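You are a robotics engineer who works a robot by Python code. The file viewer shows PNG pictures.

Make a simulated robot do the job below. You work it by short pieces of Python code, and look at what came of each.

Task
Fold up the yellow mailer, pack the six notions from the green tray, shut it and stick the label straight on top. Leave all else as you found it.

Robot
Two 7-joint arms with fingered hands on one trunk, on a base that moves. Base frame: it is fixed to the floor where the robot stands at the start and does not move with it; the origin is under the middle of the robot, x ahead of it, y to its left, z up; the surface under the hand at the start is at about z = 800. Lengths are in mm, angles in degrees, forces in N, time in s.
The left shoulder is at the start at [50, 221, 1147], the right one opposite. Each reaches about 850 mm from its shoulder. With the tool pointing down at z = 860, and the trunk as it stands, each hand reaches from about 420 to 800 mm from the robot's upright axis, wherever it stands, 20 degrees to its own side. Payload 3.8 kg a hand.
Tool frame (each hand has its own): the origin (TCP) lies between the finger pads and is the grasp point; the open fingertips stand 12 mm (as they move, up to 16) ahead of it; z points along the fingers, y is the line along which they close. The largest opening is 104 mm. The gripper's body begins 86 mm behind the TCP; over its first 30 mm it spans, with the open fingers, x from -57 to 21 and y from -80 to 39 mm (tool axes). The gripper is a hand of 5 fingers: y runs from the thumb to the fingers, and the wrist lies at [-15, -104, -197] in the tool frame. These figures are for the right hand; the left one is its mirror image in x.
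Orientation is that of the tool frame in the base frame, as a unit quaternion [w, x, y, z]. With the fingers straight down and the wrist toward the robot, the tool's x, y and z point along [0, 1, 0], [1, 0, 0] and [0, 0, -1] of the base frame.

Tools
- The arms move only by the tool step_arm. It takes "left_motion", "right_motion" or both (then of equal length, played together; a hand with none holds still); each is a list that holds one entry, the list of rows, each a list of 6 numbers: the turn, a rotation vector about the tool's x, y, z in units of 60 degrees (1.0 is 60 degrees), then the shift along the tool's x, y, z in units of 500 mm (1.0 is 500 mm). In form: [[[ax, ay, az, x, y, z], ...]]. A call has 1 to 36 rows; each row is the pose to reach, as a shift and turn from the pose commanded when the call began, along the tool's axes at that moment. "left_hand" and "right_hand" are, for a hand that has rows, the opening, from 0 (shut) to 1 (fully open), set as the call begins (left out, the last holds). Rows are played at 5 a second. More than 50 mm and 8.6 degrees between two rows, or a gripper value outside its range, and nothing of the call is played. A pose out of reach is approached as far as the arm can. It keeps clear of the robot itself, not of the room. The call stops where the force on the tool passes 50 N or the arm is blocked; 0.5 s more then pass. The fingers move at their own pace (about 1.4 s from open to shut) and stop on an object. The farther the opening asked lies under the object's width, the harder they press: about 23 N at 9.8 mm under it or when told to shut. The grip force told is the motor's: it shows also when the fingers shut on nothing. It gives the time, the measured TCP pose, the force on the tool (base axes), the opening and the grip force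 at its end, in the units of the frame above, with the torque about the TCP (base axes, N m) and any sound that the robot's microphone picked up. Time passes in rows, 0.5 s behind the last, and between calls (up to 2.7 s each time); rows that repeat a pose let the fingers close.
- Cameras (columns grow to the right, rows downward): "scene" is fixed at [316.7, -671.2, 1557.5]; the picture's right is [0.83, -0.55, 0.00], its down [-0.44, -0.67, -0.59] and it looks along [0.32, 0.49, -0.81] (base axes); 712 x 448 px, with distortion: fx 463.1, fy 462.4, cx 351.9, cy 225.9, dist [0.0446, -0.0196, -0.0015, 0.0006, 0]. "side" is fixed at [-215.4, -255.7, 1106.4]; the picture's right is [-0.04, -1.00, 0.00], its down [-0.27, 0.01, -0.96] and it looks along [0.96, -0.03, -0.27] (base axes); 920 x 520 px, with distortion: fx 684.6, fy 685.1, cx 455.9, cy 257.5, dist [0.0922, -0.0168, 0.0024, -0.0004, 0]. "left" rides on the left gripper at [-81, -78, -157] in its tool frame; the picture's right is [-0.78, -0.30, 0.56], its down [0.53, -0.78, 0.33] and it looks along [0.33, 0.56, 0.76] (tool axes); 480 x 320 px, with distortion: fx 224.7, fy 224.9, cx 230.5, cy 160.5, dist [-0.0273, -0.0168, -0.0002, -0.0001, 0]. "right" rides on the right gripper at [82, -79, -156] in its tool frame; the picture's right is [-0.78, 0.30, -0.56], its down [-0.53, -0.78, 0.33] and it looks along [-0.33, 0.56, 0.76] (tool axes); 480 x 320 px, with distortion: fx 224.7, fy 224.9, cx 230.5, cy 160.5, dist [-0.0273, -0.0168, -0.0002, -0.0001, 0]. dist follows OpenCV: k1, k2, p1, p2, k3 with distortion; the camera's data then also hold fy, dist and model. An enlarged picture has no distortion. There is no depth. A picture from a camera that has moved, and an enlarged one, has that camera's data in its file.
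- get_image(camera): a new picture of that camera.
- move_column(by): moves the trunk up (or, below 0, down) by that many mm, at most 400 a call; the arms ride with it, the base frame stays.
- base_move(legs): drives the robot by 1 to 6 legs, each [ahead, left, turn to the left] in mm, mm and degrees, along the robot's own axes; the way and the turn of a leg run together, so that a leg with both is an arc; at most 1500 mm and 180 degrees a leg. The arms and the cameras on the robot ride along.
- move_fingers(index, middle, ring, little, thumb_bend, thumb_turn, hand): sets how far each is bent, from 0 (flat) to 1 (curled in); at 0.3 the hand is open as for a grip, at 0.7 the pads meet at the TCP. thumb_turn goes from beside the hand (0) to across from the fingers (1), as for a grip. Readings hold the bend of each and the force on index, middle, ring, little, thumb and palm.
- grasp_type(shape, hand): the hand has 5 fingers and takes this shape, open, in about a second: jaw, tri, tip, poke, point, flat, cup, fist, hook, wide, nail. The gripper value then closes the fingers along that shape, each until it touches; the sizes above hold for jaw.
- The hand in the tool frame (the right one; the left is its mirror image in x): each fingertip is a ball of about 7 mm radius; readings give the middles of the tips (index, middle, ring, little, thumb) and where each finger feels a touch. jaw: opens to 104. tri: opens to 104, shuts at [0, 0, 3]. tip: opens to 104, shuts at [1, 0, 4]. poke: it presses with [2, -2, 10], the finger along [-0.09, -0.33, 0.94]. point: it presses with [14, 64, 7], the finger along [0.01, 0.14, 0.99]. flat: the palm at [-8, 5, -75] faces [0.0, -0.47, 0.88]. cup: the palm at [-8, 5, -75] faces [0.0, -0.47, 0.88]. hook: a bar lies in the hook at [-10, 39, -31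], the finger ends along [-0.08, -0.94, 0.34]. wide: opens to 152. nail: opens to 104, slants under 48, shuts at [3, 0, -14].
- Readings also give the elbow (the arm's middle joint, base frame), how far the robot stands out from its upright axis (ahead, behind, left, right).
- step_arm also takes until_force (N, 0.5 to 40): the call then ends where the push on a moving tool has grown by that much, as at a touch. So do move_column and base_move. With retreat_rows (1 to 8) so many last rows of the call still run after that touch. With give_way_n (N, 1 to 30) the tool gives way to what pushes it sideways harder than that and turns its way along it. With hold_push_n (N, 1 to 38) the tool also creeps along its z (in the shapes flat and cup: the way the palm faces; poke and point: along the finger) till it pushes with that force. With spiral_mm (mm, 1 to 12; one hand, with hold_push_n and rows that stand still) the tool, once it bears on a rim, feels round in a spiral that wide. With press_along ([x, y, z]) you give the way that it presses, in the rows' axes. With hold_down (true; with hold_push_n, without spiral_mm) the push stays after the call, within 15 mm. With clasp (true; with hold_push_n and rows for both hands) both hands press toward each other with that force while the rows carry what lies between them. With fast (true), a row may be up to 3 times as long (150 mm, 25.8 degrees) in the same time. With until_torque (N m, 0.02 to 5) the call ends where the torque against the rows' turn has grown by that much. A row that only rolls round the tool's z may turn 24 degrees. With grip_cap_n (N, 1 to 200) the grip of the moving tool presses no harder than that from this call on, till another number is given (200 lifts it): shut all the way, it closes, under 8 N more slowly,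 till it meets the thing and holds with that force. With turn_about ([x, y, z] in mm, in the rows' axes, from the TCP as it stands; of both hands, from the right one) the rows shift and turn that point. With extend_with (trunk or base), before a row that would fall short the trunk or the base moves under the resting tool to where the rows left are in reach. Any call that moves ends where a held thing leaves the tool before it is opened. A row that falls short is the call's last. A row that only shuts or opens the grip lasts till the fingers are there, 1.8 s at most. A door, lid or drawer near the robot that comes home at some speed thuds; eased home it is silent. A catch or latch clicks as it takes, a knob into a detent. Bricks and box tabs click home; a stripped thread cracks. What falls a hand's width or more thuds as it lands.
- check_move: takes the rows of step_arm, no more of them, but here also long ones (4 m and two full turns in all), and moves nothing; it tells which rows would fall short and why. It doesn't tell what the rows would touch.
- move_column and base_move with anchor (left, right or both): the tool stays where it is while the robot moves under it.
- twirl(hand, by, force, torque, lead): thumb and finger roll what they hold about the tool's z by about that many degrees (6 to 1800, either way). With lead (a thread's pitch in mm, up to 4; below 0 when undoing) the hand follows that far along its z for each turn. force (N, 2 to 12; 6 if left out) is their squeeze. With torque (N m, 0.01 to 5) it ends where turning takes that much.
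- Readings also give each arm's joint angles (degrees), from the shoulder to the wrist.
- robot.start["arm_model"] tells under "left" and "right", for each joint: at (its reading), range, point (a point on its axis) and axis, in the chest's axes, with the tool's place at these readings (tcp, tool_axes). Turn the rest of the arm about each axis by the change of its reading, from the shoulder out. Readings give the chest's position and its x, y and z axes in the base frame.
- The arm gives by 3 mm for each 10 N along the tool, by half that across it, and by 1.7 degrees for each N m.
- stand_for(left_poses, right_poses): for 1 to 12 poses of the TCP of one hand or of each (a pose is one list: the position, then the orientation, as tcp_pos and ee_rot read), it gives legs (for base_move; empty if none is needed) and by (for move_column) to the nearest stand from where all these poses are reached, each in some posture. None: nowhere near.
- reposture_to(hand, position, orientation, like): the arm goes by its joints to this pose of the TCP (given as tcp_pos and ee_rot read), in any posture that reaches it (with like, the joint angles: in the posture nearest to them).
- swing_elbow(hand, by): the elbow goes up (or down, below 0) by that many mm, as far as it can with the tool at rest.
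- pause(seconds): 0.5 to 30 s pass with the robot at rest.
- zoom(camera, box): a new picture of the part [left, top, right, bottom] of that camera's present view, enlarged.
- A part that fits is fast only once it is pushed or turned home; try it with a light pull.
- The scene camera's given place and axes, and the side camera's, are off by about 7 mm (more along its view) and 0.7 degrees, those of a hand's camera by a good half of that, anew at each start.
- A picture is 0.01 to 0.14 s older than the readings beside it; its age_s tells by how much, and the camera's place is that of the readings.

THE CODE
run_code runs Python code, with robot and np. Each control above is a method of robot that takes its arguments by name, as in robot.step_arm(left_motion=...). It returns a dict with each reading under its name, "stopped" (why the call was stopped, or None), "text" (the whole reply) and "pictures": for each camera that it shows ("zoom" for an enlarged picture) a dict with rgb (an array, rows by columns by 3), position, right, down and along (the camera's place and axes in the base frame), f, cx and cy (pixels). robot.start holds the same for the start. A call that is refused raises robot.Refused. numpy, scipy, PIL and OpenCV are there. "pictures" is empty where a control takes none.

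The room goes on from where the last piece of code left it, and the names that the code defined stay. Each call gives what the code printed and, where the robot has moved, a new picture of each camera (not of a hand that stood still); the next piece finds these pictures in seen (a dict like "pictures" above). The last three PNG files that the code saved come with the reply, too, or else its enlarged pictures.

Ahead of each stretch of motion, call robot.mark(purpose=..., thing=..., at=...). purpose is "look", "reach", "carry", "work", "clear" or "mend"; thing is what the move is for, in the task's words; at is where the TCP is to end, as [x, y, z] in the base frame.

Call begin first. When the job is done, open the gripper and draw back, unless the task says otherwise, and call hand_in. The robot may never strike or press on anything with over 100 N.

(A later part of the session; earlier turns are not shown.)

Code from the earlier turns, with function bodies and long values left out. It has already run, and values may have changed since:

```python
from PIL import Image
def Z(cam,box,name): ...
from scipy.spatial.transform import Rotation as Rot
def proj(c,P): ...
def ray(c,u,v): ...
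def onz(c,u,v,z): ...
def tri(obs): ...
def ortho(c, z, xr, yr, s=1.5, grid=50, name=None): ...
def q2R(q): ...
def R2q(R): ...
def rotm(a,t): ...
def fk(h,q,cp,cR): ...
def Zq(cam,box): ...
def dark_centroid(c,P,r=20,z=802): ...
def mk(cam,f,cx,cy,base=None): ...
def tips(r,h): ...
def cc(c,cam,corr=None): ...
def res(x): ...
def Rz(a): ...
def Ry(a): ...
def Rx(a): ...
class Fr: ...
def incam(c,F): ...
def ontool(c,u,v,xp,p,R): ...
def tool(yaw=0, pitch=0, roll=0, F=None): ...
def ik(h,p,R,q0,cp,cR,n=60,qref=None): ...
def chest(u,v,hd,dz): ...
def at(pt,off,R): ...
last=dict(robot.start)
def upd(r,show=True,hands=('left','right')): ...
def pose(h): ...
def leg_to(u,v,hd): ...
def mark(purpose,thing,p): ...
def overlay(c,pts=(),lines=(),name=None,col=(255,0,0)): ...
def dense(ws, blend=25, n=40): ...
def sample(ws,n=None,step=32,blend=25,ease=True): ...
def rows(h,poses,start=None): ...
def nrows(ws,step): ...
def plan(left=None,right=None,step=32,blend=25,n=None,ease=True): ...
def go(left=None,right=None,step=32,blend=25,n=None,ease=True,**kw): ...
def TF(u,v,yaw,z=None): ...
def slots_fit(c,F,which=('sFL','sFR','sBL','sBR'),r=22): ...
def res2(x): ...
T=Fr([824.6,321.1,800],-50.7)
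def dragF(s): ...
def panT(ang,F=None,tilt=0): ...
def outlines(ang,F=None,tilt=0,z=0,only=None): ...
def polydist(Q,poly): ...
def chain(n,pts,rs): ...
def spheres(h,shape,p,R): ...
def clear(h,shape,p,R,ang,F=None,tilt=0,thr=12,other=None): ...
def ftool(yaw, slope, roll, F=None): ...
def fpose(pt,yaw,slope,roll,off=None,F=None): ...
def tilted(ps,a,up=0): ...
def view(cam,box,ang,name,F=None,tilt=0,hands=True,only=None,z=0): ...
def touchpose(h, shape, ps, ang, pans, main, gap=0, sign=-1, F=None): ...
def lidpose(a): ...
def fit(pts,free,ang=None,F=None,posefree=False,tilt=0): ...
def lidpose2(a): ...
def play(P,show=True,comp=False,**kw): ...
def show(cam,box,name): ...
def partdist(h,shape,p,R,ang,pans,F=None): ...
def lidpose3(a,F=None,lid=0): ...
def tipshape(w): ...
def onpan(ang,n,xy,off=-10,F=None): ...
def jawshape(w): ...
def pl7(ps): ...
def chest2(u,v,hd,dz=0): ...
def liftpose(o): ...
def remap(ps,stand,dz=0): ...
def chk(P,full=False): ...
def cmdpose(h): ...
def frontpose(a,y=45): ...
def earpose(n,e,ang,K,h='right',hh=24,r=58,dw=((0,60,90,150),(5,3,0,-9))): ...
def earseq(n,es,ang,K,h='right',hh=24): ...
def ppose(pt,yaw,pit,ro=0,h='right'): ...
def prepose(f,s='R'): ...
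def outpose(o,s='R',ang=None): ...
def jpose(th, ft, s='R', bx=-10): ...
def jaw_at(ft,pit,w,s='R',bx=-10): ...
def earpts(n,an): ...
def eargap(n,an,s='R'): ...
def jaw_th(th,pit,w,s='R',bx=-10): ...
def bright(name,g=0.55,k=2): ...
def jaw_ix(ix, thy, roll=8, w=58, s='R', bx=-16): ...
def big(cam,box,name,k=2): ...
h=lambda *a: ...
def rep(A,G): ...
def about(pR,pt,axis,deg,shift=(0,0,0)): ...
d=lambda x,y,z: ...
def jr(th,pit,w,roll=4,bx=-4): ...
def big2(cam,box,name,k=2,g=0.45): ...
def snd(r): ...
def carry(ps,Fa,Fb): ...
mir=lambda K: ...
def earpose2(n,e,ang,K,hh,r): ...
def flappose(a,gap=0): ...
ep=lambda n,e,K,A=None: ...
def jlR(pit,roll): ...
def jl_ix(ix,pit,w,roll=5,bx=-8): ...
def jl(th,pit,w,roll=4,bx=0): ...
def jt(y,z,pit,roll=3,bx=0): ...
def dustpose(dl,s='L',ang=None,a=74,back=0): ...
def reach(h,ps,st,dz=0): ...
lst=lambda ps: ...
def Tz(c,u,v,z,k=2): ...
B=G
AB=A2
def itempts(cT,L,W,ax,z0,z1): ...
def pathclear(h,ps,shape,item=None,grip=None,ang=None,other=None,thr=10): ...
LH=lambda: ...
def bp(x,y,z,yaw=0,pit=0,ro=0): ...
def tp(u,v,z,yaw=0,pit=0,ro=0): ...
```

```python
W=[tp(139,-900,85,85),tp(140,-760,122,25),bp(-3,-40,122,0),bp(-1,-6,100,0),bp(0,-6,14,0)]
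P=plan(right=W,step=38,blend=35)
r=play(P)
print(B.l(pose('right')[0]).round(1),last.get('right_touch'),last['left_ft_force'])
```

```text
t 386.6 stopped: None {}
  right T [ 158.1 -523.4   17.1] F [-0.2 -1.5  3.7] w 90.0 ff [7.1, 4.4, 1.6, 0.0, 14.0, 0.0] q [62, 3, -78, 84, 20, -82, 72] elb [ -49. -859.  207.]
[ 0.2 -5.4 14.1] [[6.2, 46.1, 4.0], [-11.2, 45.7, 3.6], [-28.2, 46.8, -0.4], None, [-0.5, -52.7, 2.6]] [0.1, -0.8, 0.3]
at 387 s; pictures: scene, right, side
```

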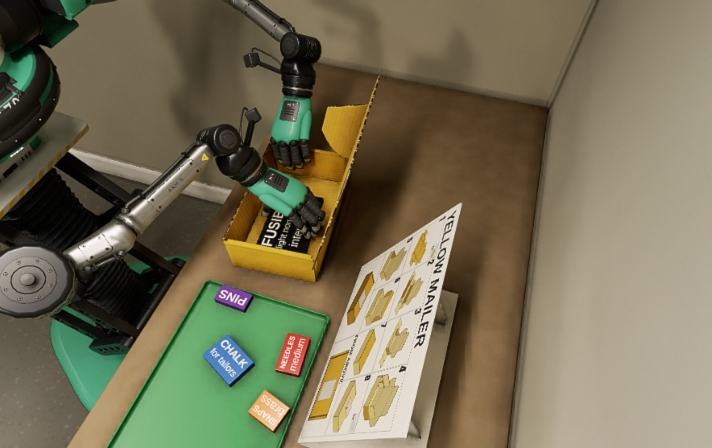

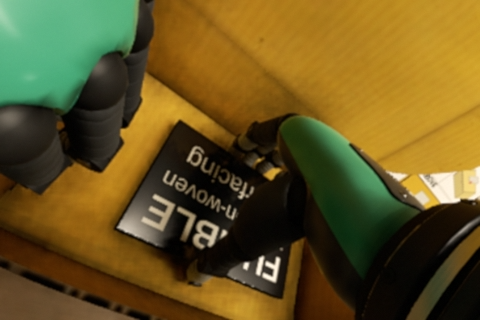

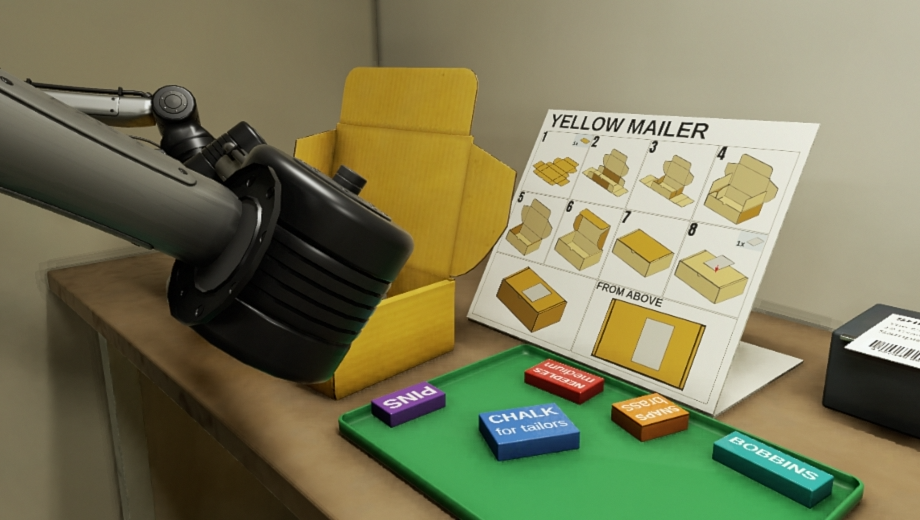

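```python
NOT={'CHALK':((169.3,-822.5),70,47,-25,20),'PINS':((125,-718.8),60,30.5,-1.5,18),'NEEDLES':((264.5,-781),63.5,39,95,17),'BOBBINS':((268,-974.5),75,31,-95,19),'SNAPS':((264.7,-875),49.4,39,-16,20)}
def nrect(n):
    c,L,W,ax,z=NOT[n];g=np.array([(-L/2,-W/2,0),(L/2,-W/2,0),(L/2,W/2,0),(-L/2,W/2,0)])@Rz(ax).T
    return T.w(g+[c[0],c[1],z])
from PIL import ImageDraw
def nview(cam,box,name,names=None):
    c=cc(Zq(cam,box),cam);im=Image.fromarray(c['rgb']).resize((c['rgb'].shape[1]*2,c['rgb'].shape[0]*2),Image.LANCZOS);D=ImageDraw.Draw(im)
    for n in names or NOT:
        q=[tuple(2*proj(c,p)+.5) for p in nrect(n)];D.line(q+q[:1],fill=(255,255,0),width=1)
    im.save(name+'.png');return c
c1=nview('scene',[170,270,340,448],'a')
c2=nview('side',[340,330,880,520],'b')
cl=big('side',[780,280,920,440],'c')
```

```text
at 387 s; pictures: a.png, b.png, c.png
```

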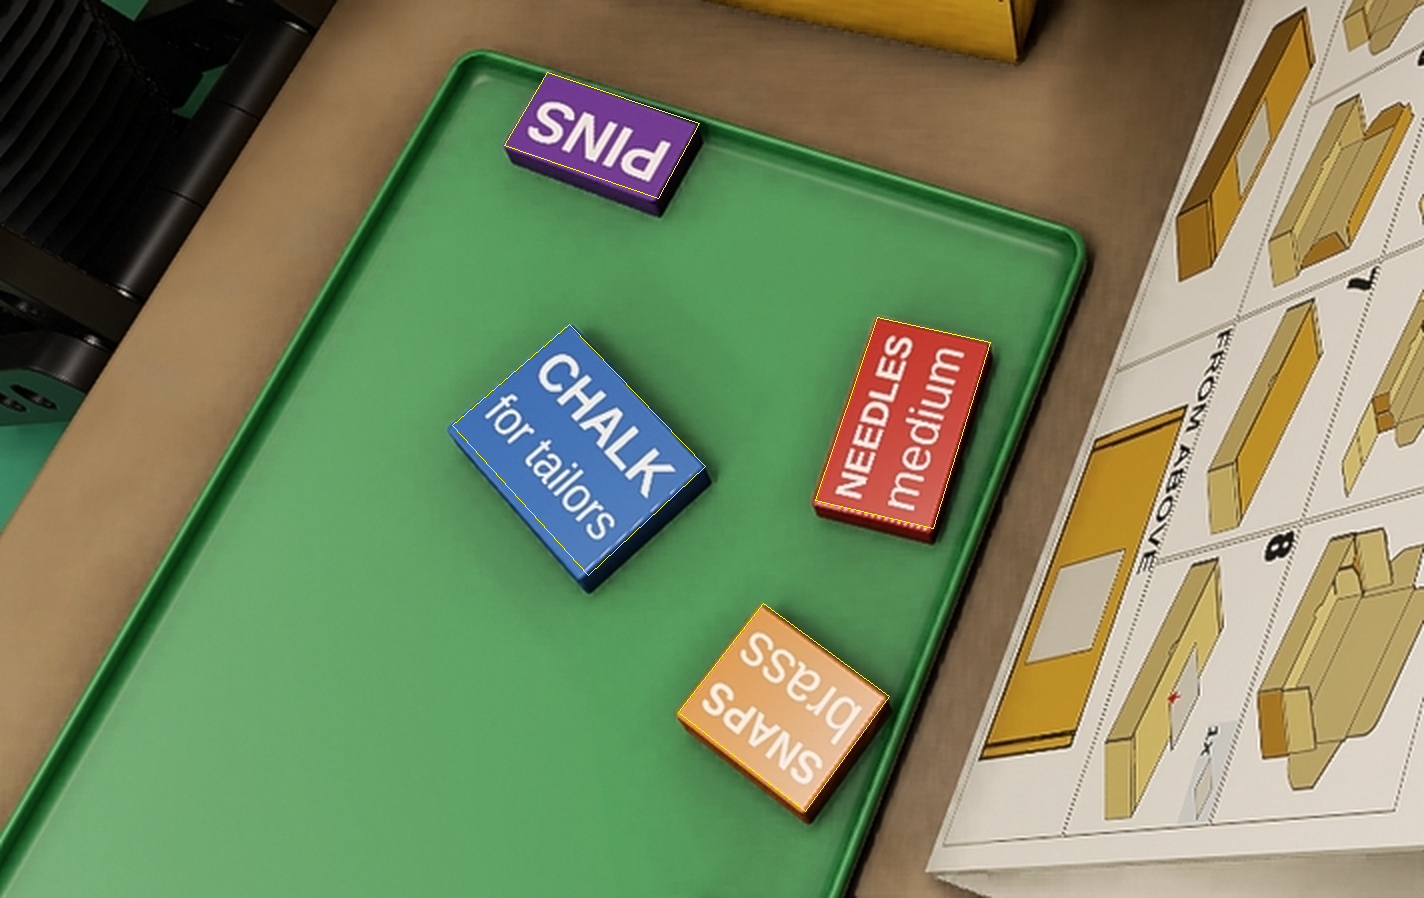

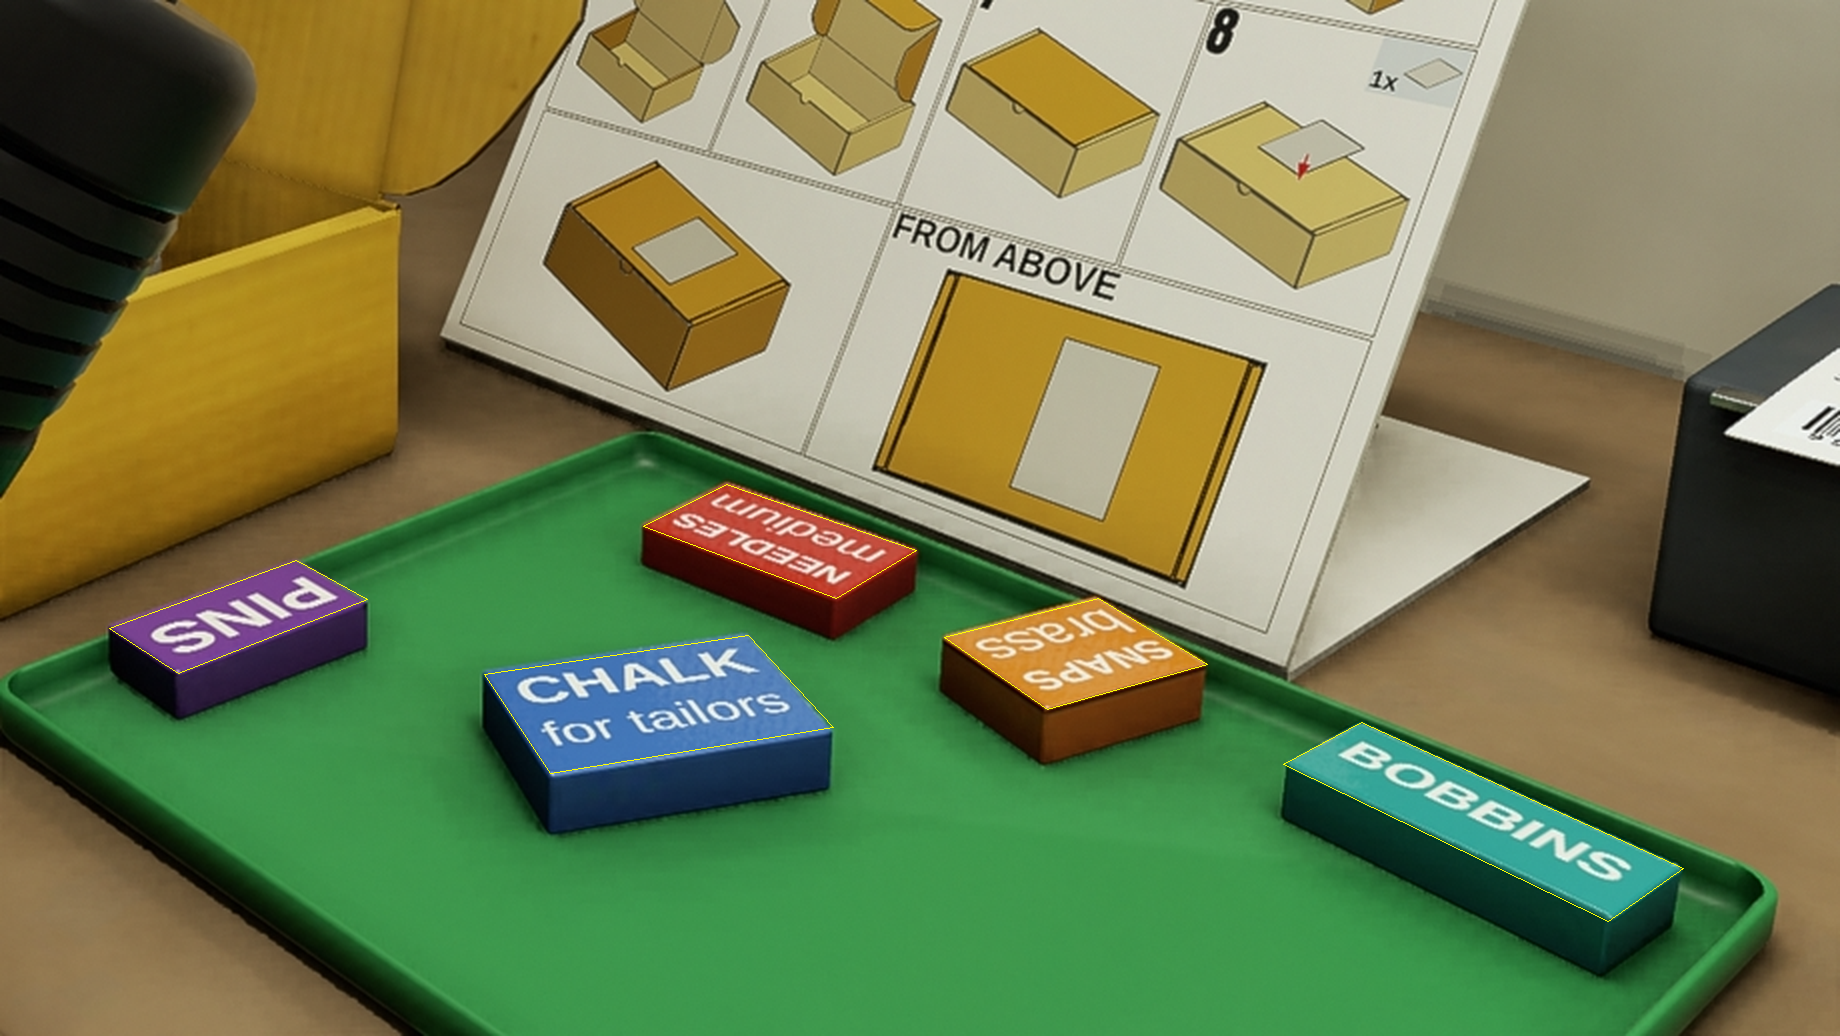

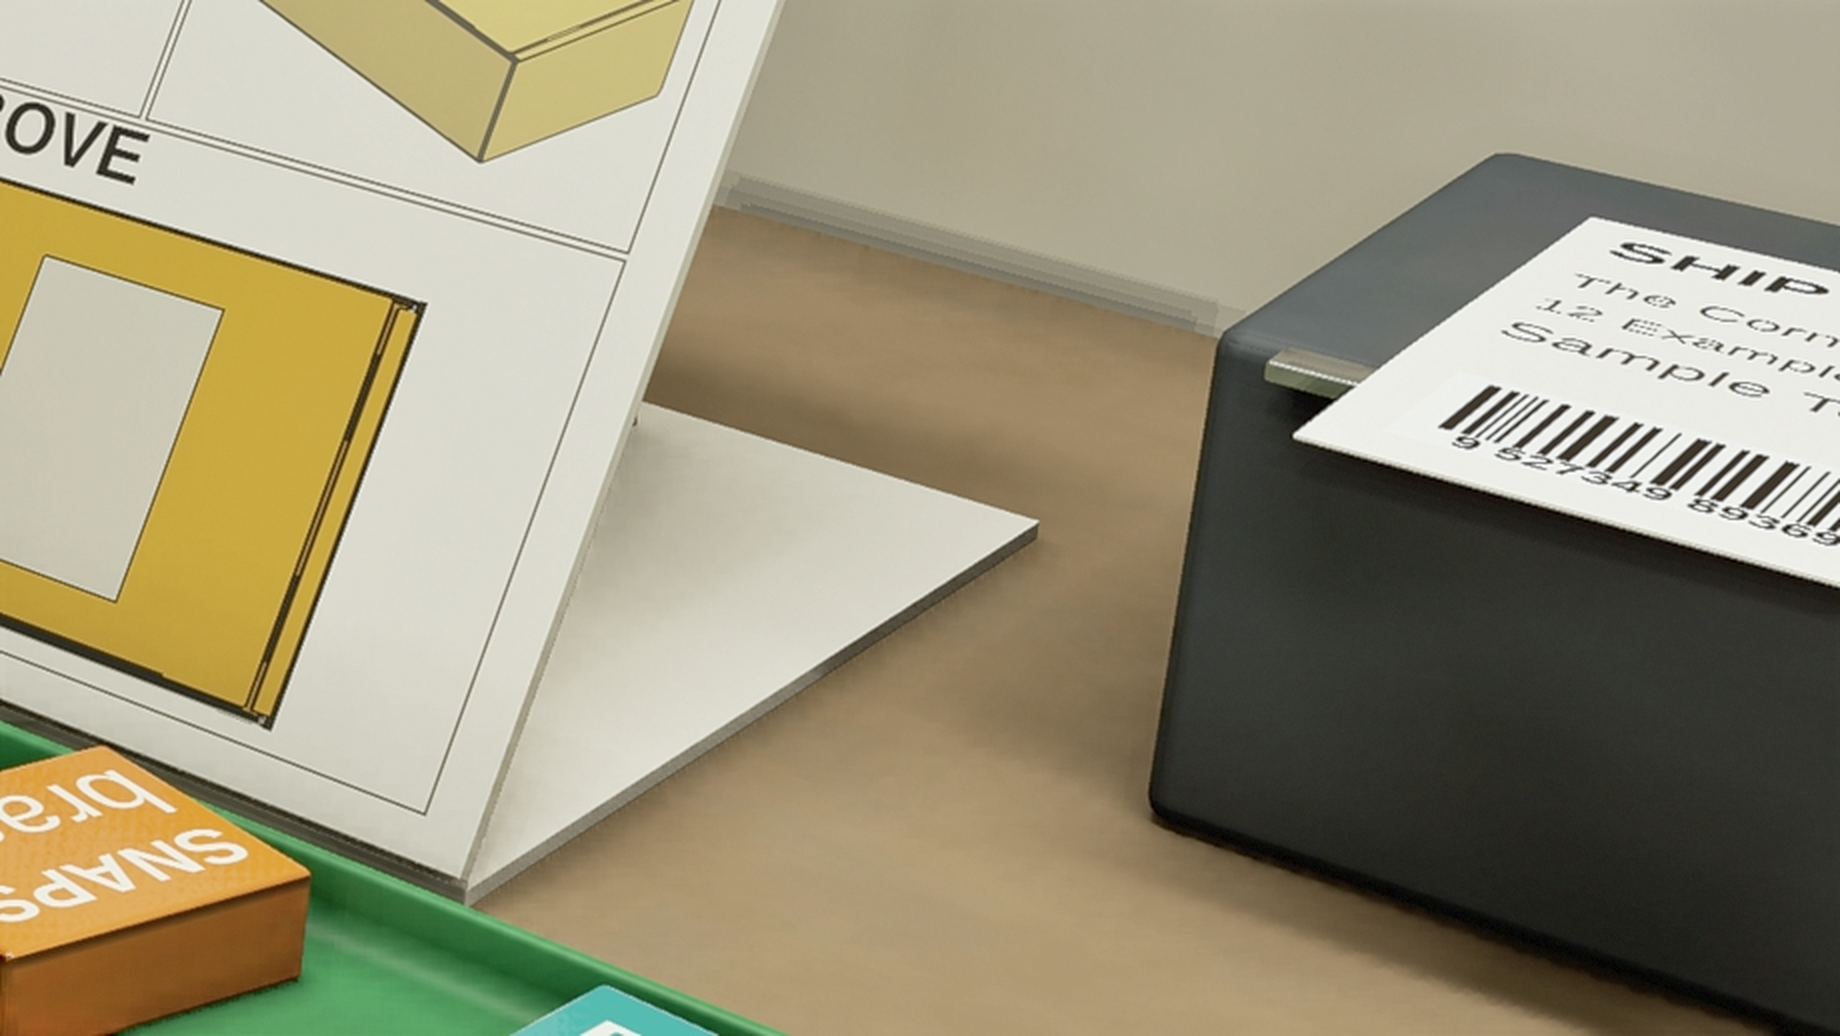

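```python
def rimclear(shape,p,R,skip=None):
    C,r,nm=spheres('right',shape,p,R);Q=T.l(C);out={}
    for n,lo,hi in(('front',[61,-1022,0],[65,-700,14]),('back',[294.5,-1022,0],[299,-700,14]),('left',[63,-702,0],[297,-698,14]),('right',[63,-1024,0],[297,-1020,14])):
        dd=np.linalg.norm(np.maximum(np.maximum(np.array(lo)-Q,Q-hi),0),axis=1)-r;i=dd.argmin()
        if dd[i]<12: out[n]=(round(float(dd[i]),1),nm[i])
    for n in skip or []:
        c,L,W,ax,z=NOT[n];q=(Q-[c[0],c[1],0])@Rz(ax)
        dd=np.linalg.norm(np.maximum(np.maximum(np.array([-L/2,-W/2,5])-q,q-[L/2,W/2,z]),0),axis=1)-r;i=dd.argmin()
        if dd[i]<12: out[n]=(round(float(dd[i]),1),nm[i])
    return out
def pickpose(n,yaw,sx=0,sy=0,z=17.5,roll=0,pit=0):
    c=NOT[n][0];R0_=tool(yaw,0,0);R=tool(yaw,pit,roll)
    return T.w([c[0],c[1],z])+R0_@[sx,sy,0],R
def placepose(n,pk,yaw,x,y,zs,byaw=0):
    # item centre to box (x,y), underside on zs; hand yaw -> byaw
    c=NOT[n][0];Rr=Rz(B.yaw+byaw-T.yaw-yaw)
    return B.w([x,y,zs])+Rr@(pk[0]-T.w([c[0],c[1],5])),Rr@pk[1]
PK={'CHALK':(-25,3,0,17.7,0,90,70,(0,30,11)),'PINS':(-1.5,0,0,17.5,0,82,60,(0,-11.5,11)),'NEEDLES':(95,6,0,17.3,0,82,63.5,(0,-50,11)),
    'SNAPS':(74,9,0,18.5,0,60,39,(0,-50,23)),'BOBBINS':(-5,4,0,17.7,0,46,31,(0,18,26))}
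left=list(PK)
for n,(yaw,sx,sy,z,ro,op,w,dst) in PK.items():
    for ro in([0] if n not in('SNAPS','NEEDLES') else [0,-10,10]):
        pk=pickpose(n,yaw,sx,sy,z,ro);pl=placepose(n,pk,yaw,*dst)
        print(n,ro,T.l(pk[0]).round(1),rimclear(jawshape(op),*pk,skip=left),{k:v for k,v in clear('right',jawshape(op),*pk,AB).items() if k not in('TRAY','TABLE')})
        print('    ',B.l(pl[0]).round(1),clear('right',jawshape(op),*pl,AB,other=LH()))
    left.remove(n)
```

```text
CHALK 0 [ 170.6 -819.8   17.7] {'CHALK': (6.0, 'thumb')} {}
     [ 0.  33.  23.7] {'Bk': (10.0, 'middle'), 'HAND': (13.0, 'cam', 'palm')}
PINS 0 [ 125.  -718.8   17.5] {'front': (4.1, 'thumb'), 'left': (4.6, 'index'), 'PINS': (8.0, 'thumb')} {}
     [ -0.  -11.5  23.5] {'HAND': (28.8, 'cam', 'palm')}
NEEDLES 0 [ 258.5 -781.5   17.3] {'back': (5.3, 'ring'), 'NEEDLES': (6.6, 'thumb')} {}
     [ -0.  -44.   23.3] {'base': (11.8, 'middle')}
NEEDLES -10 [ 258.5 -781.5   17.3] {'back': (7.7, 'ring'), 'NEEDLES': (6.6, 'thumb')} {}
     [ -0.  -44.   23.3] {'base': (11.3, 'index'), 'HAND': (18.6, 'cam', 'palm')}
NEEDLES 10 [ 258.5 -781.5   17.3] {'back': (4.6, 'ring'), 'NEEDLES': (6.6, 'thumb')} {'CARD': (22.3, 'little')}
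     [ -0.  -44.   23.3] {'base': (10.0, 'middle'), 'IR': (11.2, 'little')}
SNAPS 0 [ 256.  -872.5   18.5] {'back': (-2.9, 'ring'), 'SNAPS': (8.6, 'thumb')} {'CARD': (19.1, 'little')}
     [ -0.  -41.   36.5] {}
SNAPS -10 [ 256.  -872.5   18.5] {'back': (2.0, 'ring'), 'SNAPS': (8.6, 'thumb')} {}
     [ -0.  -41.   36.5] {'HAND': (26.6, 'cam', 'palm')}
SNAPS 10 [ 256.  -872.5   18.5] {'back': (-6.0, 'ring'), 'SNAPS': (8.6, 'thumb')} {'CARD': (13.4, 'little')}
     [ -0.  -41.   36.5] {}
BOBBINS 0 [ 268.3 -970.5   17.7] {'back': (-7.5, 'middle'), 'right': (11.7, 'little'), 'BOBBINS': (6.5, 'thumb')} {}
     [-0.  22.  38.7] {'HAND': (28.0, 'cam', 'flange')}
at 387 s; pictures: none, as the robot has not moved
```

```python
PK['CHALK']=(-25,1,0,17.7,0,108,70,(0,29,11));PK['PINS']=(-1.5,0,2,17.5,0,82,60,(0,-12,11));PK['SNAPS']=(74,9,0,18.7,-12,56,39,(0,-50,23))
todo=list(PK)
def PKp(n):
    yaw,sx,sy,z,ro,op,w,dst=PK[n];pk=pickpose(n,yaw,sx,sy,z,ro);return pk,placepose(n,pk,yaw,*dst)
def up(ps,dz): return (ps[0]+[0,0,dz],ps[1])
def atz(ps,z): return (np.r_[ps[0][:2],T.o[2]+z],ps[1])
def mixR(Ra,Rb,t): return Ra@Rot.from_rotvec(t*Rot.from_matrix(Ra.T@Rb).as_rotvec()).as_matrix()
def topick(n,hold=1):
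    pk,_=PKp(n);p,R=pose('right');b=B.l(p)
    W=[atz((p,R),100),(B.w([-12,min(b[1],0)-40,118]),R),(B.w([-22,-165,118]),mixR(R,pk[1],.25)),atz(pk,62),pk]
    P=plan(right=W,step=42,blend=35);P['right']=[(p,R)]*hold+P['right'];return P
P=topick('CHALK')
pathclear('right',P['right'],jawshape(108),other=LH())
print(rimclear(jawshape(108),*P['right'][-1],skip=todo));chk(P)
```

```text
0 [ 0. -5. 14.] {'base': (2.3, 'middle'), 'Bk': (1.2, 'middle'), 'TABLE': (5.3, 'middle'), 'HAND': (19.1, 'cam', 'palm')}
1 [ 0. -5. 21.] {'base': (9.4, 'middle'), 'Bk': (1.7, 'middle'), 'HAND': (24.9, 'cam', 'palm')}
2 [ 0. -5. 42.] {'Bk': (3.2, 'middle'), 'lid': (7.1, 'middle')}
3 [ 0. -6. 77.] {'Bk': (8.4, 'middle'), 'lid': (7.0, 'middle')}
4 [ -5. -23. 106.] {}
5 [-13. -59. 118.] {}
6 [-16. -98. 118.] {}
7 [ -20. -138.  118.] {}
8 [ -21. -176.  113.] {}
9 [ -19. -213.   98.] {}
10 [ -17. -249.   82.] {}
11 [ -14. -286.   66.] {}
12 [ -13. -303.   43.] {'TRAY': (6.2, 'middle')}
13 [ -13. -303.   22.] {'TRAY': (-8.9, 'thumb')}
14 [ -13. -303.   15.] {'TABLE': (6.2, 'middle'), 'TRAY': (-10.0, 'thumb')}
{'SNAPS': (7.2, 'middle')}
every row is in reach
at 387 s; pictures: scene, side
```

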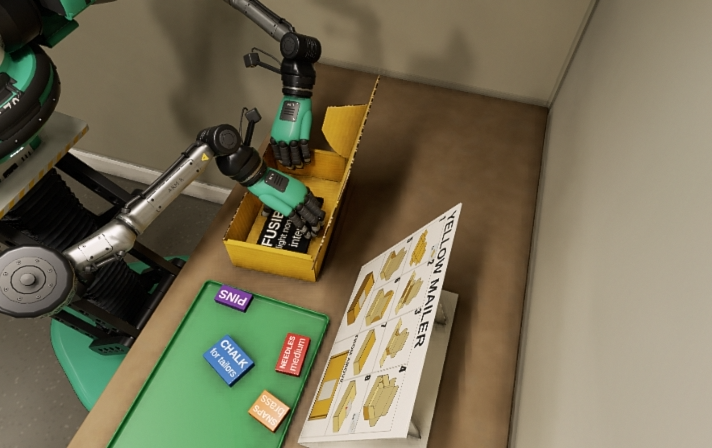

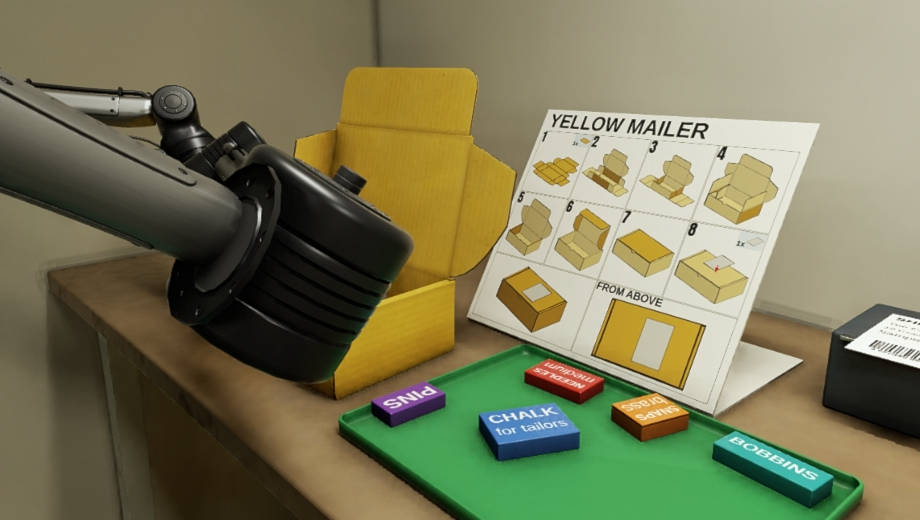

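```python
def topick(n,hold=1,dx=-2.):
    pk,_=PKp(n);p,R=pose('right');b=B.l(p);p1=p+d(dx,0,0.7)
    W=[(p1,R),atz((p1,R),100),(B.w([-12,min(b[1],0)-40,118]),R),(B.w([-22,-165,118]),mixR(R,pk[1],.25)),atz(pk,62),pk]
    return {'right':[(p1,R)]*hold+sample(W,step=42,blend=35)}
P=topick('CHALK',hold=2,dx=-2.5)
mark('reach','chalk (notion)',PKp('CHALK')[0][0])
r=play(P,right_hand=106/152)
print([(T.l(x)).round(1) for x in tips(last,'right')],last['left_ft_force'])
```

```text
t 390.2 stopped: None {}
  right T [ 169.  -821.2   17.8] F [ 0.2 -0.3  0.4] w 99.1 ff [0.1, 0.0, 0.0, 0.0, 0.1, 0.0] q [51, 44, -64, 111, 21, -88, 83] elb [ -126. -1057.   214.]
[array([ 225.6, -840.6,   15.4]), array([ 218.8, -856.7,   14.4]), array([ 212.4, -871.6,   18. ]), array([ 203. , -883.9,   36.3]), array([ 114. , -794.8,   17. ])] [-0.1, 0.2, 1.2]
at 390 s; pictures: scene, right, side
```

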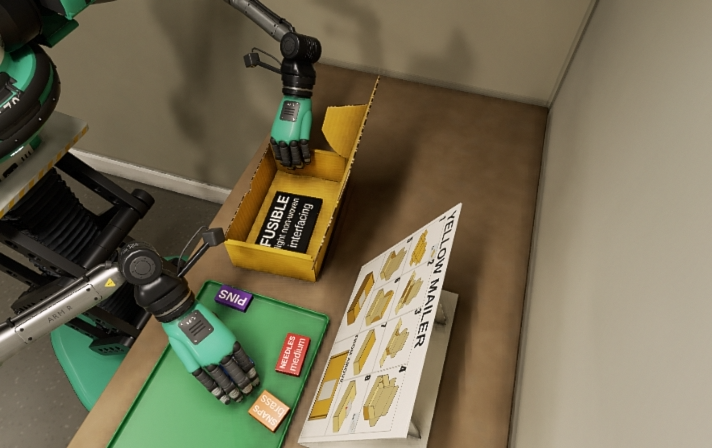

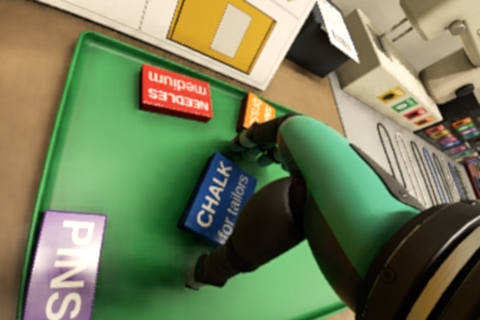

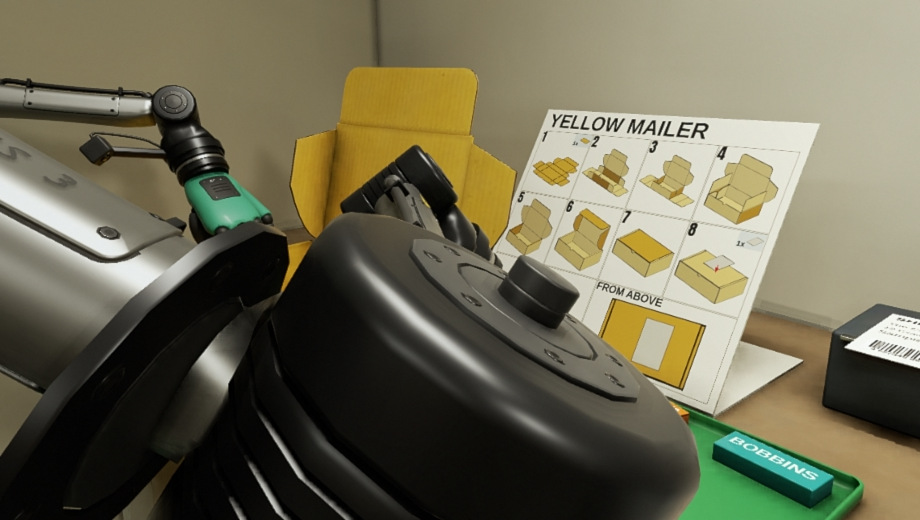

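```python
def grab(n,label):
    w=PK[n][6];mark('reach',label,pose('right')[0])
    upd(robot.step_arm(right_motion=[[[0]*6]*2],right_hand=max(0,w-25)/152,grip_cap_n=12),hands=['right'])
    ff=last['right_finger forces'];print(last.get('right_touch'))
    return ff[4]>5 and sum(ff[:3])>5
def toplace(n,dz=0.8):
    pk,pl=PKp(n);p,R=pose('right');pl=up(pl,dz);b=B.l(pl[0])
    W=[atz((p,R),58),(B.w([-22,-195,122]),mixR(R,pl[1],.8)),(B.w([-8,min(b[1],0)-45,122]),pl[1]),atz(pl,98),pl]
    return plan(right=W,step=40,blend=35)
if grab('CHALK','chalk (notion)'):
    P=toplace('CHALK');mark('carry','chalk (notion)',P['right'][-1][0]);r=play(P)
    print(B.l(pose('right')[0]).round(1),last.get('right_touch'),last['left_ft_force'])
```

```text
t 392.2 stopped: None {}
  right T [ 169.  -821.2   18. ] F [ 0.2 -0.5 -0.1] w 64.5 ff [6.3, 3.9, 2.0, 0.0, 12.2, 0.0] q [51, 44, -64, 111, 21, -88, 83] elb [ -126. -1057.   214.]
[[6.3, 38.2, 3.9], [-10.9, 37.4, 4.0], [-27.0, 35.7, -0.4], None, [1.6, -32.3, 3.0]]
t 395.7 stopped: None {}
  right T [ 156.1 -487.9   28.3] F [-0.7 -0.5  2.2] w 63.8 ff [5.8, 3.8, 1.9, 0.0, 12.0, 0.0] q [72, -2, -88, 78, 29, -79, 80] elb [ -29. -829.  247.]
[ 1.1 30.2 25.3] [[5.0, 37.6, 4.1], [-11.2, 36.7, 4.3], [-26.3, 36.8, -0.2], None, [-0.2, -33.1, 3.3]] [0.5, 0.0, 1.7]
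at 396 s; pictures: scene, right, side
```

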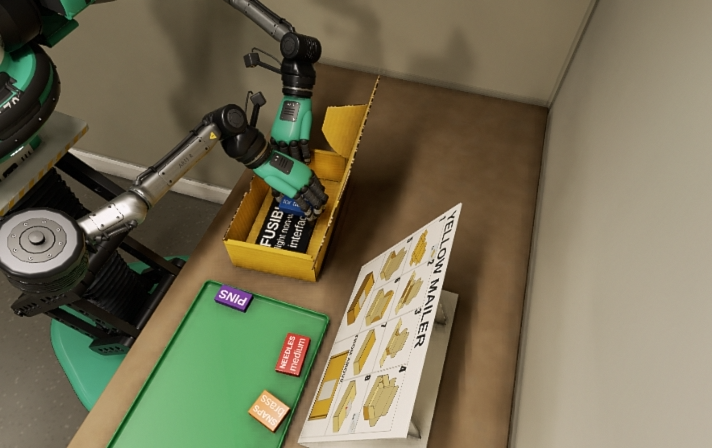

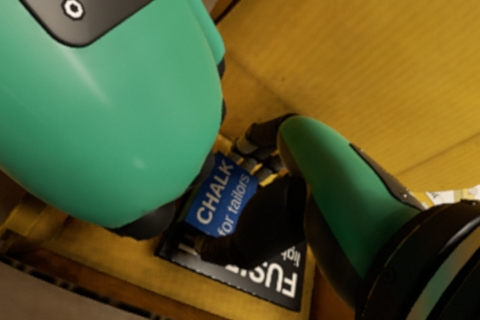

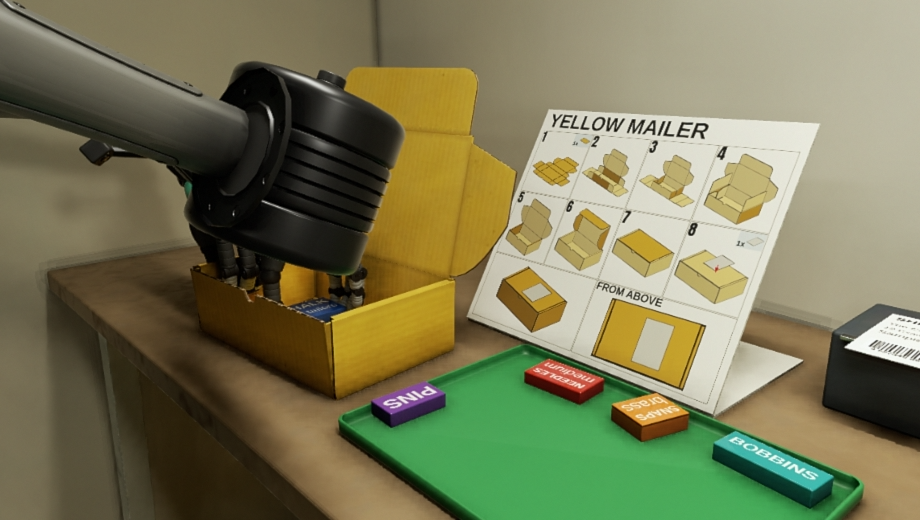

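```python
def worst(P,shape,ign=('TABLE','TRAY','base')):
    o={}
    for i,(p,R) in enumerate(P['right']):
        for k,v in clear('right',shape,p,R,AB,thr=12,other=LH()).items():
            if k not in ign and(k not in o or v[0]<o[k][0]): o[k]=v+(i,)
    print(o);return min([v[0] for v in o.values()]+[99])
todo.remove('CHALK')
P=topick('PINS',hold=1,dx=1.5)
if worst(P,jawshape(84))>4:
    mark('reach','pins (notion)',PKp('PINS')[0][0])
    r=play(P,right_hand=82/152)
    print([(T.l(x)).round(1) for x in tips(last,'right')],last['left_ft_force'])
```

```text
{'Bk': (10.0, 'middle', 0), 'HAND': (14.8, 'cam', 'palm', 0), 'lid': (11.4, 'middle', 1)}
t 398.6 stopped: None {}
  right T [ 127.5 -720.4   16.6] F [0.2 0.1 0.8] w 82.8 ff [0.0, 0.0, 0.0, 0.1, 0.0, 0.0] q [65, 41, -84, 116, 26, -79, 81] elb [  -90. -1042.   246.]
[array([ 175.6, -715.7,   12.1]), array([ 174.9, -732.5,   12.6]), array([ 175.4, -749.5,   16.6]), array([ 171. , -763.9,   30.6]), array([  78.2, -718.7,   13.3])] [0.1, 0.1, 1.6]
at 399 s; pictures: scene, right, side
```

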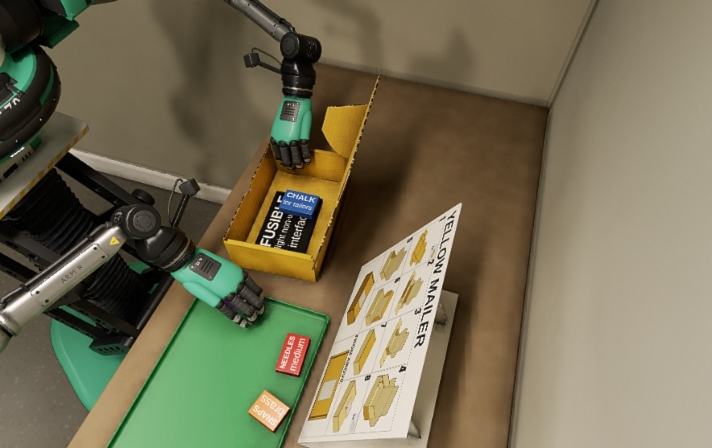

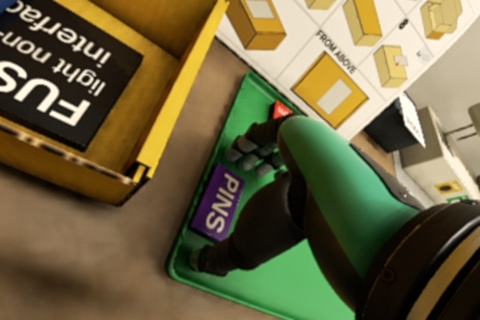

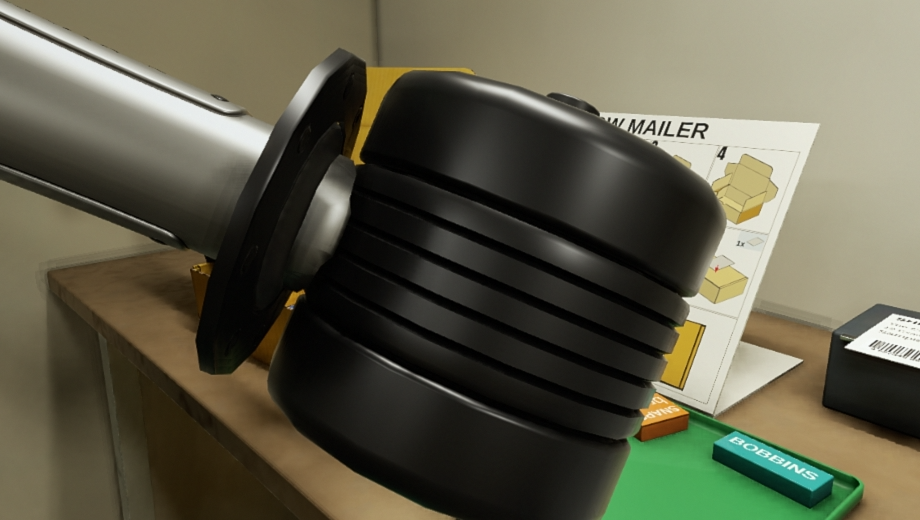

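```python
def grab(n,label,ps=None):
    w=PK[n][6];ps=ps or PKp(n)[0];mark('reach',label,ps[0])
    play({'right':[ps]*2},right_hand=max(0,w-25)/152,grip_cap_n=12)
    ff=last['right_finger forces'];print(last.get('right_touch'))
    return ff[4]>5 and sum(ff[:3])>5
PK['PINS']=(-1.5,0.5,1,17.3,0,82,60,(0,-13,11))
def toplace(n,dz=0.8):
    pk,pl=PKp(n);p,R=pose('right');pl=up(pl,dz);b=B.l(pl[0])
    W=[atz((p,R),58 if n!='PINS' else 95),(B.w([-22,-195 if n!='PINS' else -160,122]),mixR(R,pl[1],.8)),(B.w([-8,min(b[1],0)-45,122]),pl[1]),atz(pl,98),pl]
    return plan(right=W,step=40,blend=35)
if grab('PINS','pins (notion)'):
    P=toplace('PINS')
    if worst(P,jawshape(60))>4:
        mark('carry','pins (notion)',P['right'][-1][0]);r=play(P)
        print(B.l(pose('right')[0]).round(1),last.get('right_touch'),last['left_ft_force'])
```

```text
t 399.5 stopped: None {}
  right T [ 125.7 -718.    17.6] F [ 0.1 -0.3  0.8] w 56.6 ff [1.0, 1.7, 0.1, 0.0, 2.2, 0.0] q [65, 41, -84, 117, 26, -80, 81] elb [  -89. -1036.   246.]
[[7.1, 25.7, 4.1], [-11.5, 26.6, 5.3], None, None, [-0.2, -34.3, 2.4]]
at 399 s; pictures: scene, right, side
```

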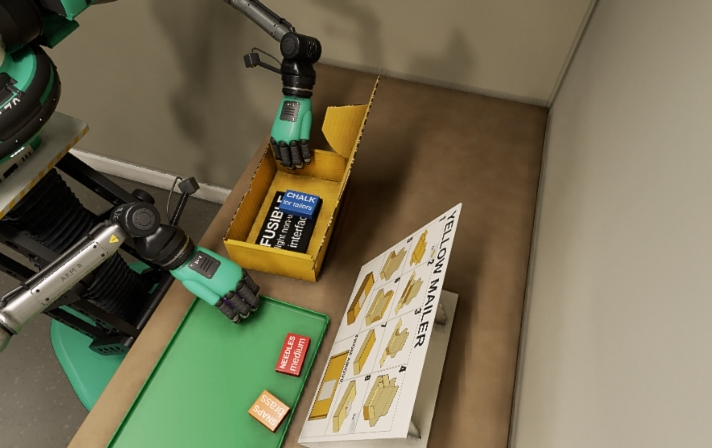

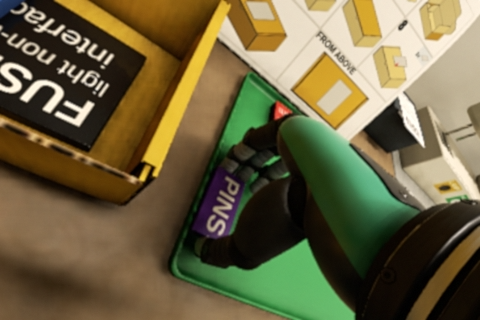

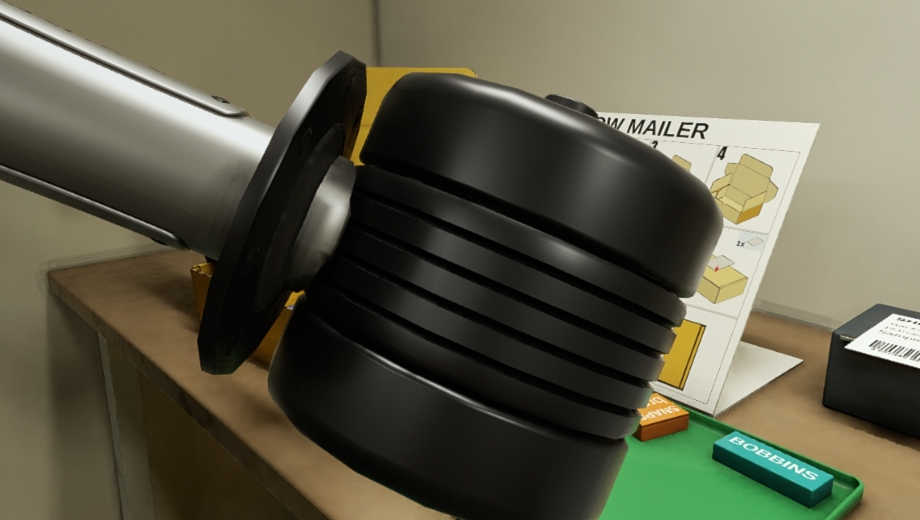

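```python
upd(robot.pause(seconds=0.5),hands=['right']);ff=last['right_finger forces'];print(last.get('right_touch'))
if ff[4]>5 and sum(ff[:3])>5:
    P=toplace('PINS')
    if worst(P,jawshape(60))>4:
        mark('carry','pins (notion)',P['right'][-1][0]);r=play(P)
        print(B.l(pose('right')[0]).round(1),last.get('right_touch'),last['left_ft_force'])
```

```text
t 400.0 stopped: None {}
  right T [ 125.7 -718.    17.2] F [0.1 0.3 0.5] w 53.2 ff [7.3, 4.7, 0.0, 0.0, 11.8, 0.0] q [65, 41, -84, 117, 26, -80, 81] elb [  -86. -1039.   247.]
[[5.9, 30.1, 4.4], [-10.7, 29.9, 4.0], None, None, [-0.1, -30.2, 2.7]]
{'HAND': (29.3, 'cam', 'palm', 11)}
t 402.7 stopped: None {}
  right T [ 159.3 -531.1   29.1] F [-0.6 -0.7  0.9] w 52.0 ff [6.8, 4.4, 0.0, 0.0, 11.5, 0.0] q [72, 6, -87, 86, 29, -80, 78] elb [ -27. -875.  244.]
[  0.7 -13.1  26.1] [[5.9, 28.8, 3.8], [-10.8, 28.9, 4.2], None, None, [-1.4, -30.8, 3.0]] [0.6, -0.2, 0.3]
at 403 s; pictures: scene, right, side
```

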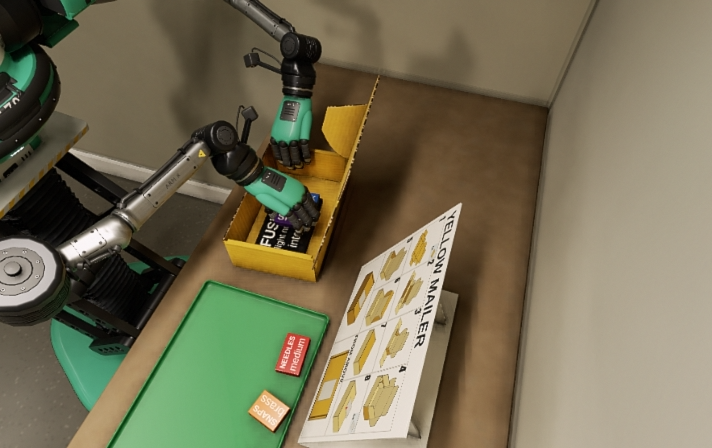

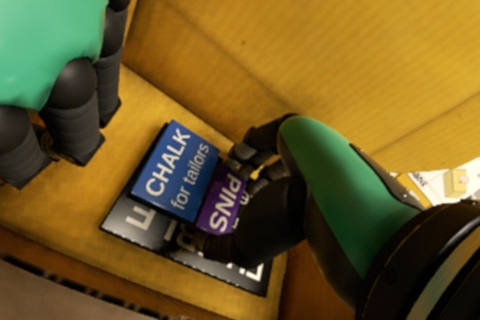

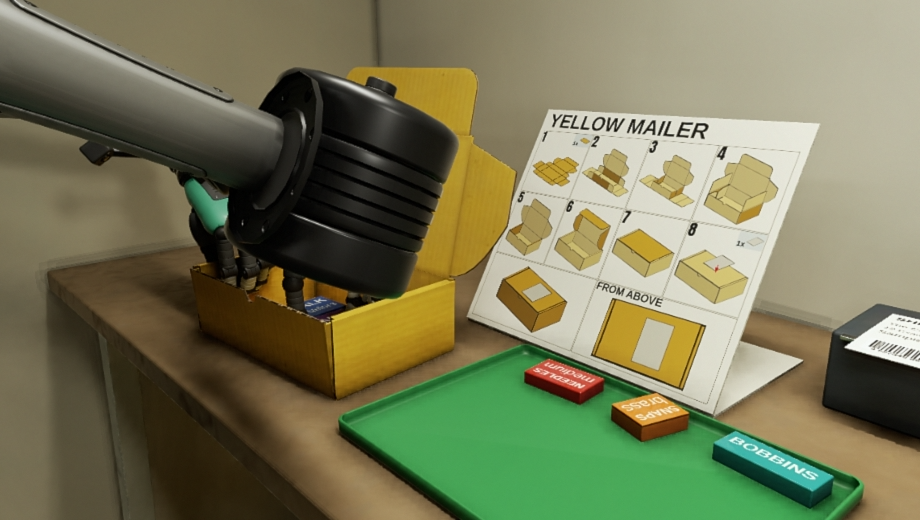

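```python
todo.remove('PINS')
def topick(n,hold=1,dx=-2.,dz=0.7,via=None):
    pk,_=PKp(n);p,R=pose('right');b=B.l(p);p1=p+d(dx,0,dz)
    W=[(p1,R),atz((p1,R),100),(B.w([-12,min(b[1],0)-40,118]),R),(B.w([-22,-165,118]),mixR(R,pk[1],.25))]+(via or [])+[atz(pk,62),pk]
    return {'right':[(p1,R)]*hold+sample(W,step=42,blend=35)}
pk=PKp('NEEDLES')[0]
P=topick('NEEDLES',hold=1,dx=0,dz=-2,via=[tp(215,-785,85,80)])
worst(P,jawshape(82));chk(P)
pathclear('right',P['right'],jawshape(82),other=LH(),thr=25)
```

```text
{}
every row is in reach
0 [  1. -13.  24.] {'base': (12.4, 'middle'), 'Bk': (12.0, 'middle'), 'lid': (17.6, 'middle'), 'TABLE': (15.4, 'middle')}
1 [  1. -13.  29.] {'base': (17.7, 'middle'), 'Bk': (12.4, 'middle'), 'lid': (15.1, 'middle'), 'TABLE': (20.7, 'middle')}
2 [  1. -13.  45.] {'Bk': (13.7, 'middle'), 'lid': (13.8, 'middle')}
3 [  1. -13.  72.] {'Bk': (16.1, 'middle'), 'lid': (16.1, 'middle')}
4 [ -3. -24. 102.] {}
5 [-12. -59. 117.] {}
6 [-16. -99. 118.] {}
7 [ -20. -139.  118.] {}
8 [ -19. -170.  116.] {}
9 [ -10. -187.  110.] {}
10 [  -1. -203.  105.] {}
11 [   7. -220.   99.] {'DR': (24.0, 'ring')}
12 [  16. -236.   94.] {'DR': (24.2, 'ring')}
13 [  25. -252.   88.] {}
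14 [  35. -267.   82.] {}
15 [  55. -271.   71.] {}
16 [  75. -271.   57.] {}
17 [  79. -271.   36.] {'TRAY': (-1.0, 'middle')}
18 [  79. -271.   20.] {'TABLE': (11.1, 'middle'), 'TRAY': (-8.6, 'thumb')}
19 [  79. -271.   14.] {'TABLE': (5.8, 'middle'), 'TRAY': (-9.5, 'thumb')}
at 403 s; pictures: scene, side
```

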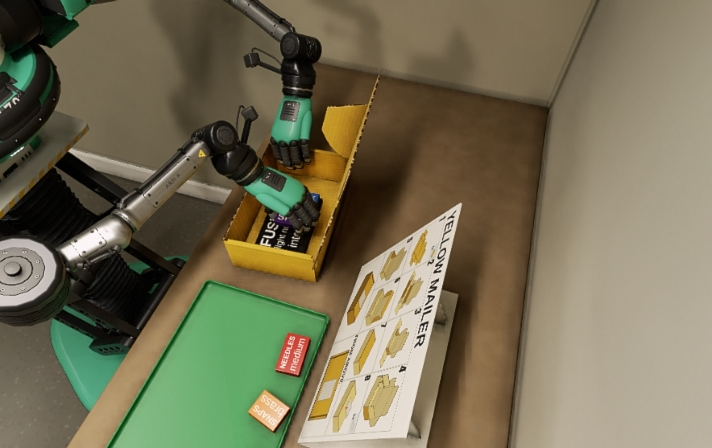

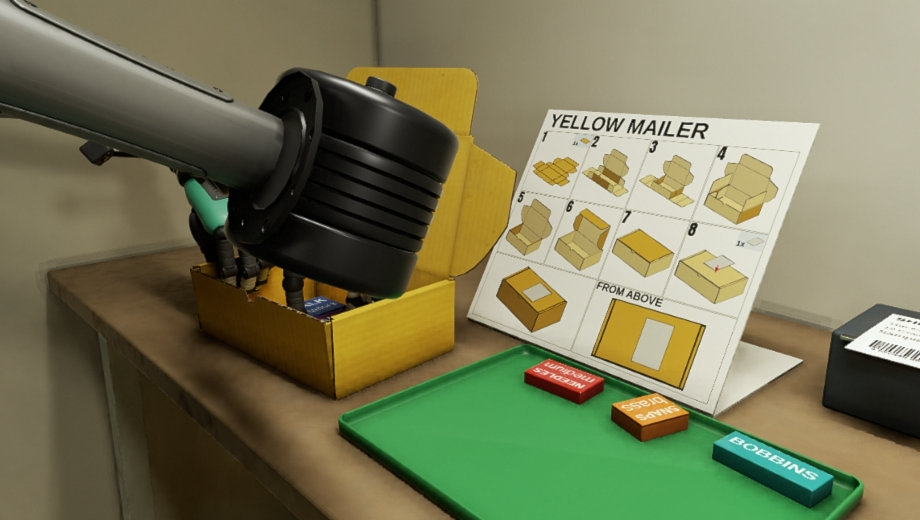

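```python
mark('reach','needles (notion)',pk[0])
r=play(P,right_hand=80/152)
print([(T.l(x)).round(1) for x in tips(last,'right')],last['left_ft_force'])
```

```text
t 407.0 stopped: None {}
  right T [ 258.8 -779.7   15.9] F [1.  0.5 1.5] w 82.8 ff [0.1, 0.9, 0.1, 0.1, 0.0, 0.1] q [74, 22, -69, 42, 104, -76, -85] elb [ -31. -957.  269.]
[array([ 249.1, -733.8,   12. ]), array([ 265.1, -731.7,   12.1]), array([ 281.4, -730.5,   15.7]), array([ 296.9, -729. ,   29.5]), array([ 263.3, -827.6,   13. ])] [0.3, 0.8, 1.0]
at 407 s; pictures: scene, right, side
```

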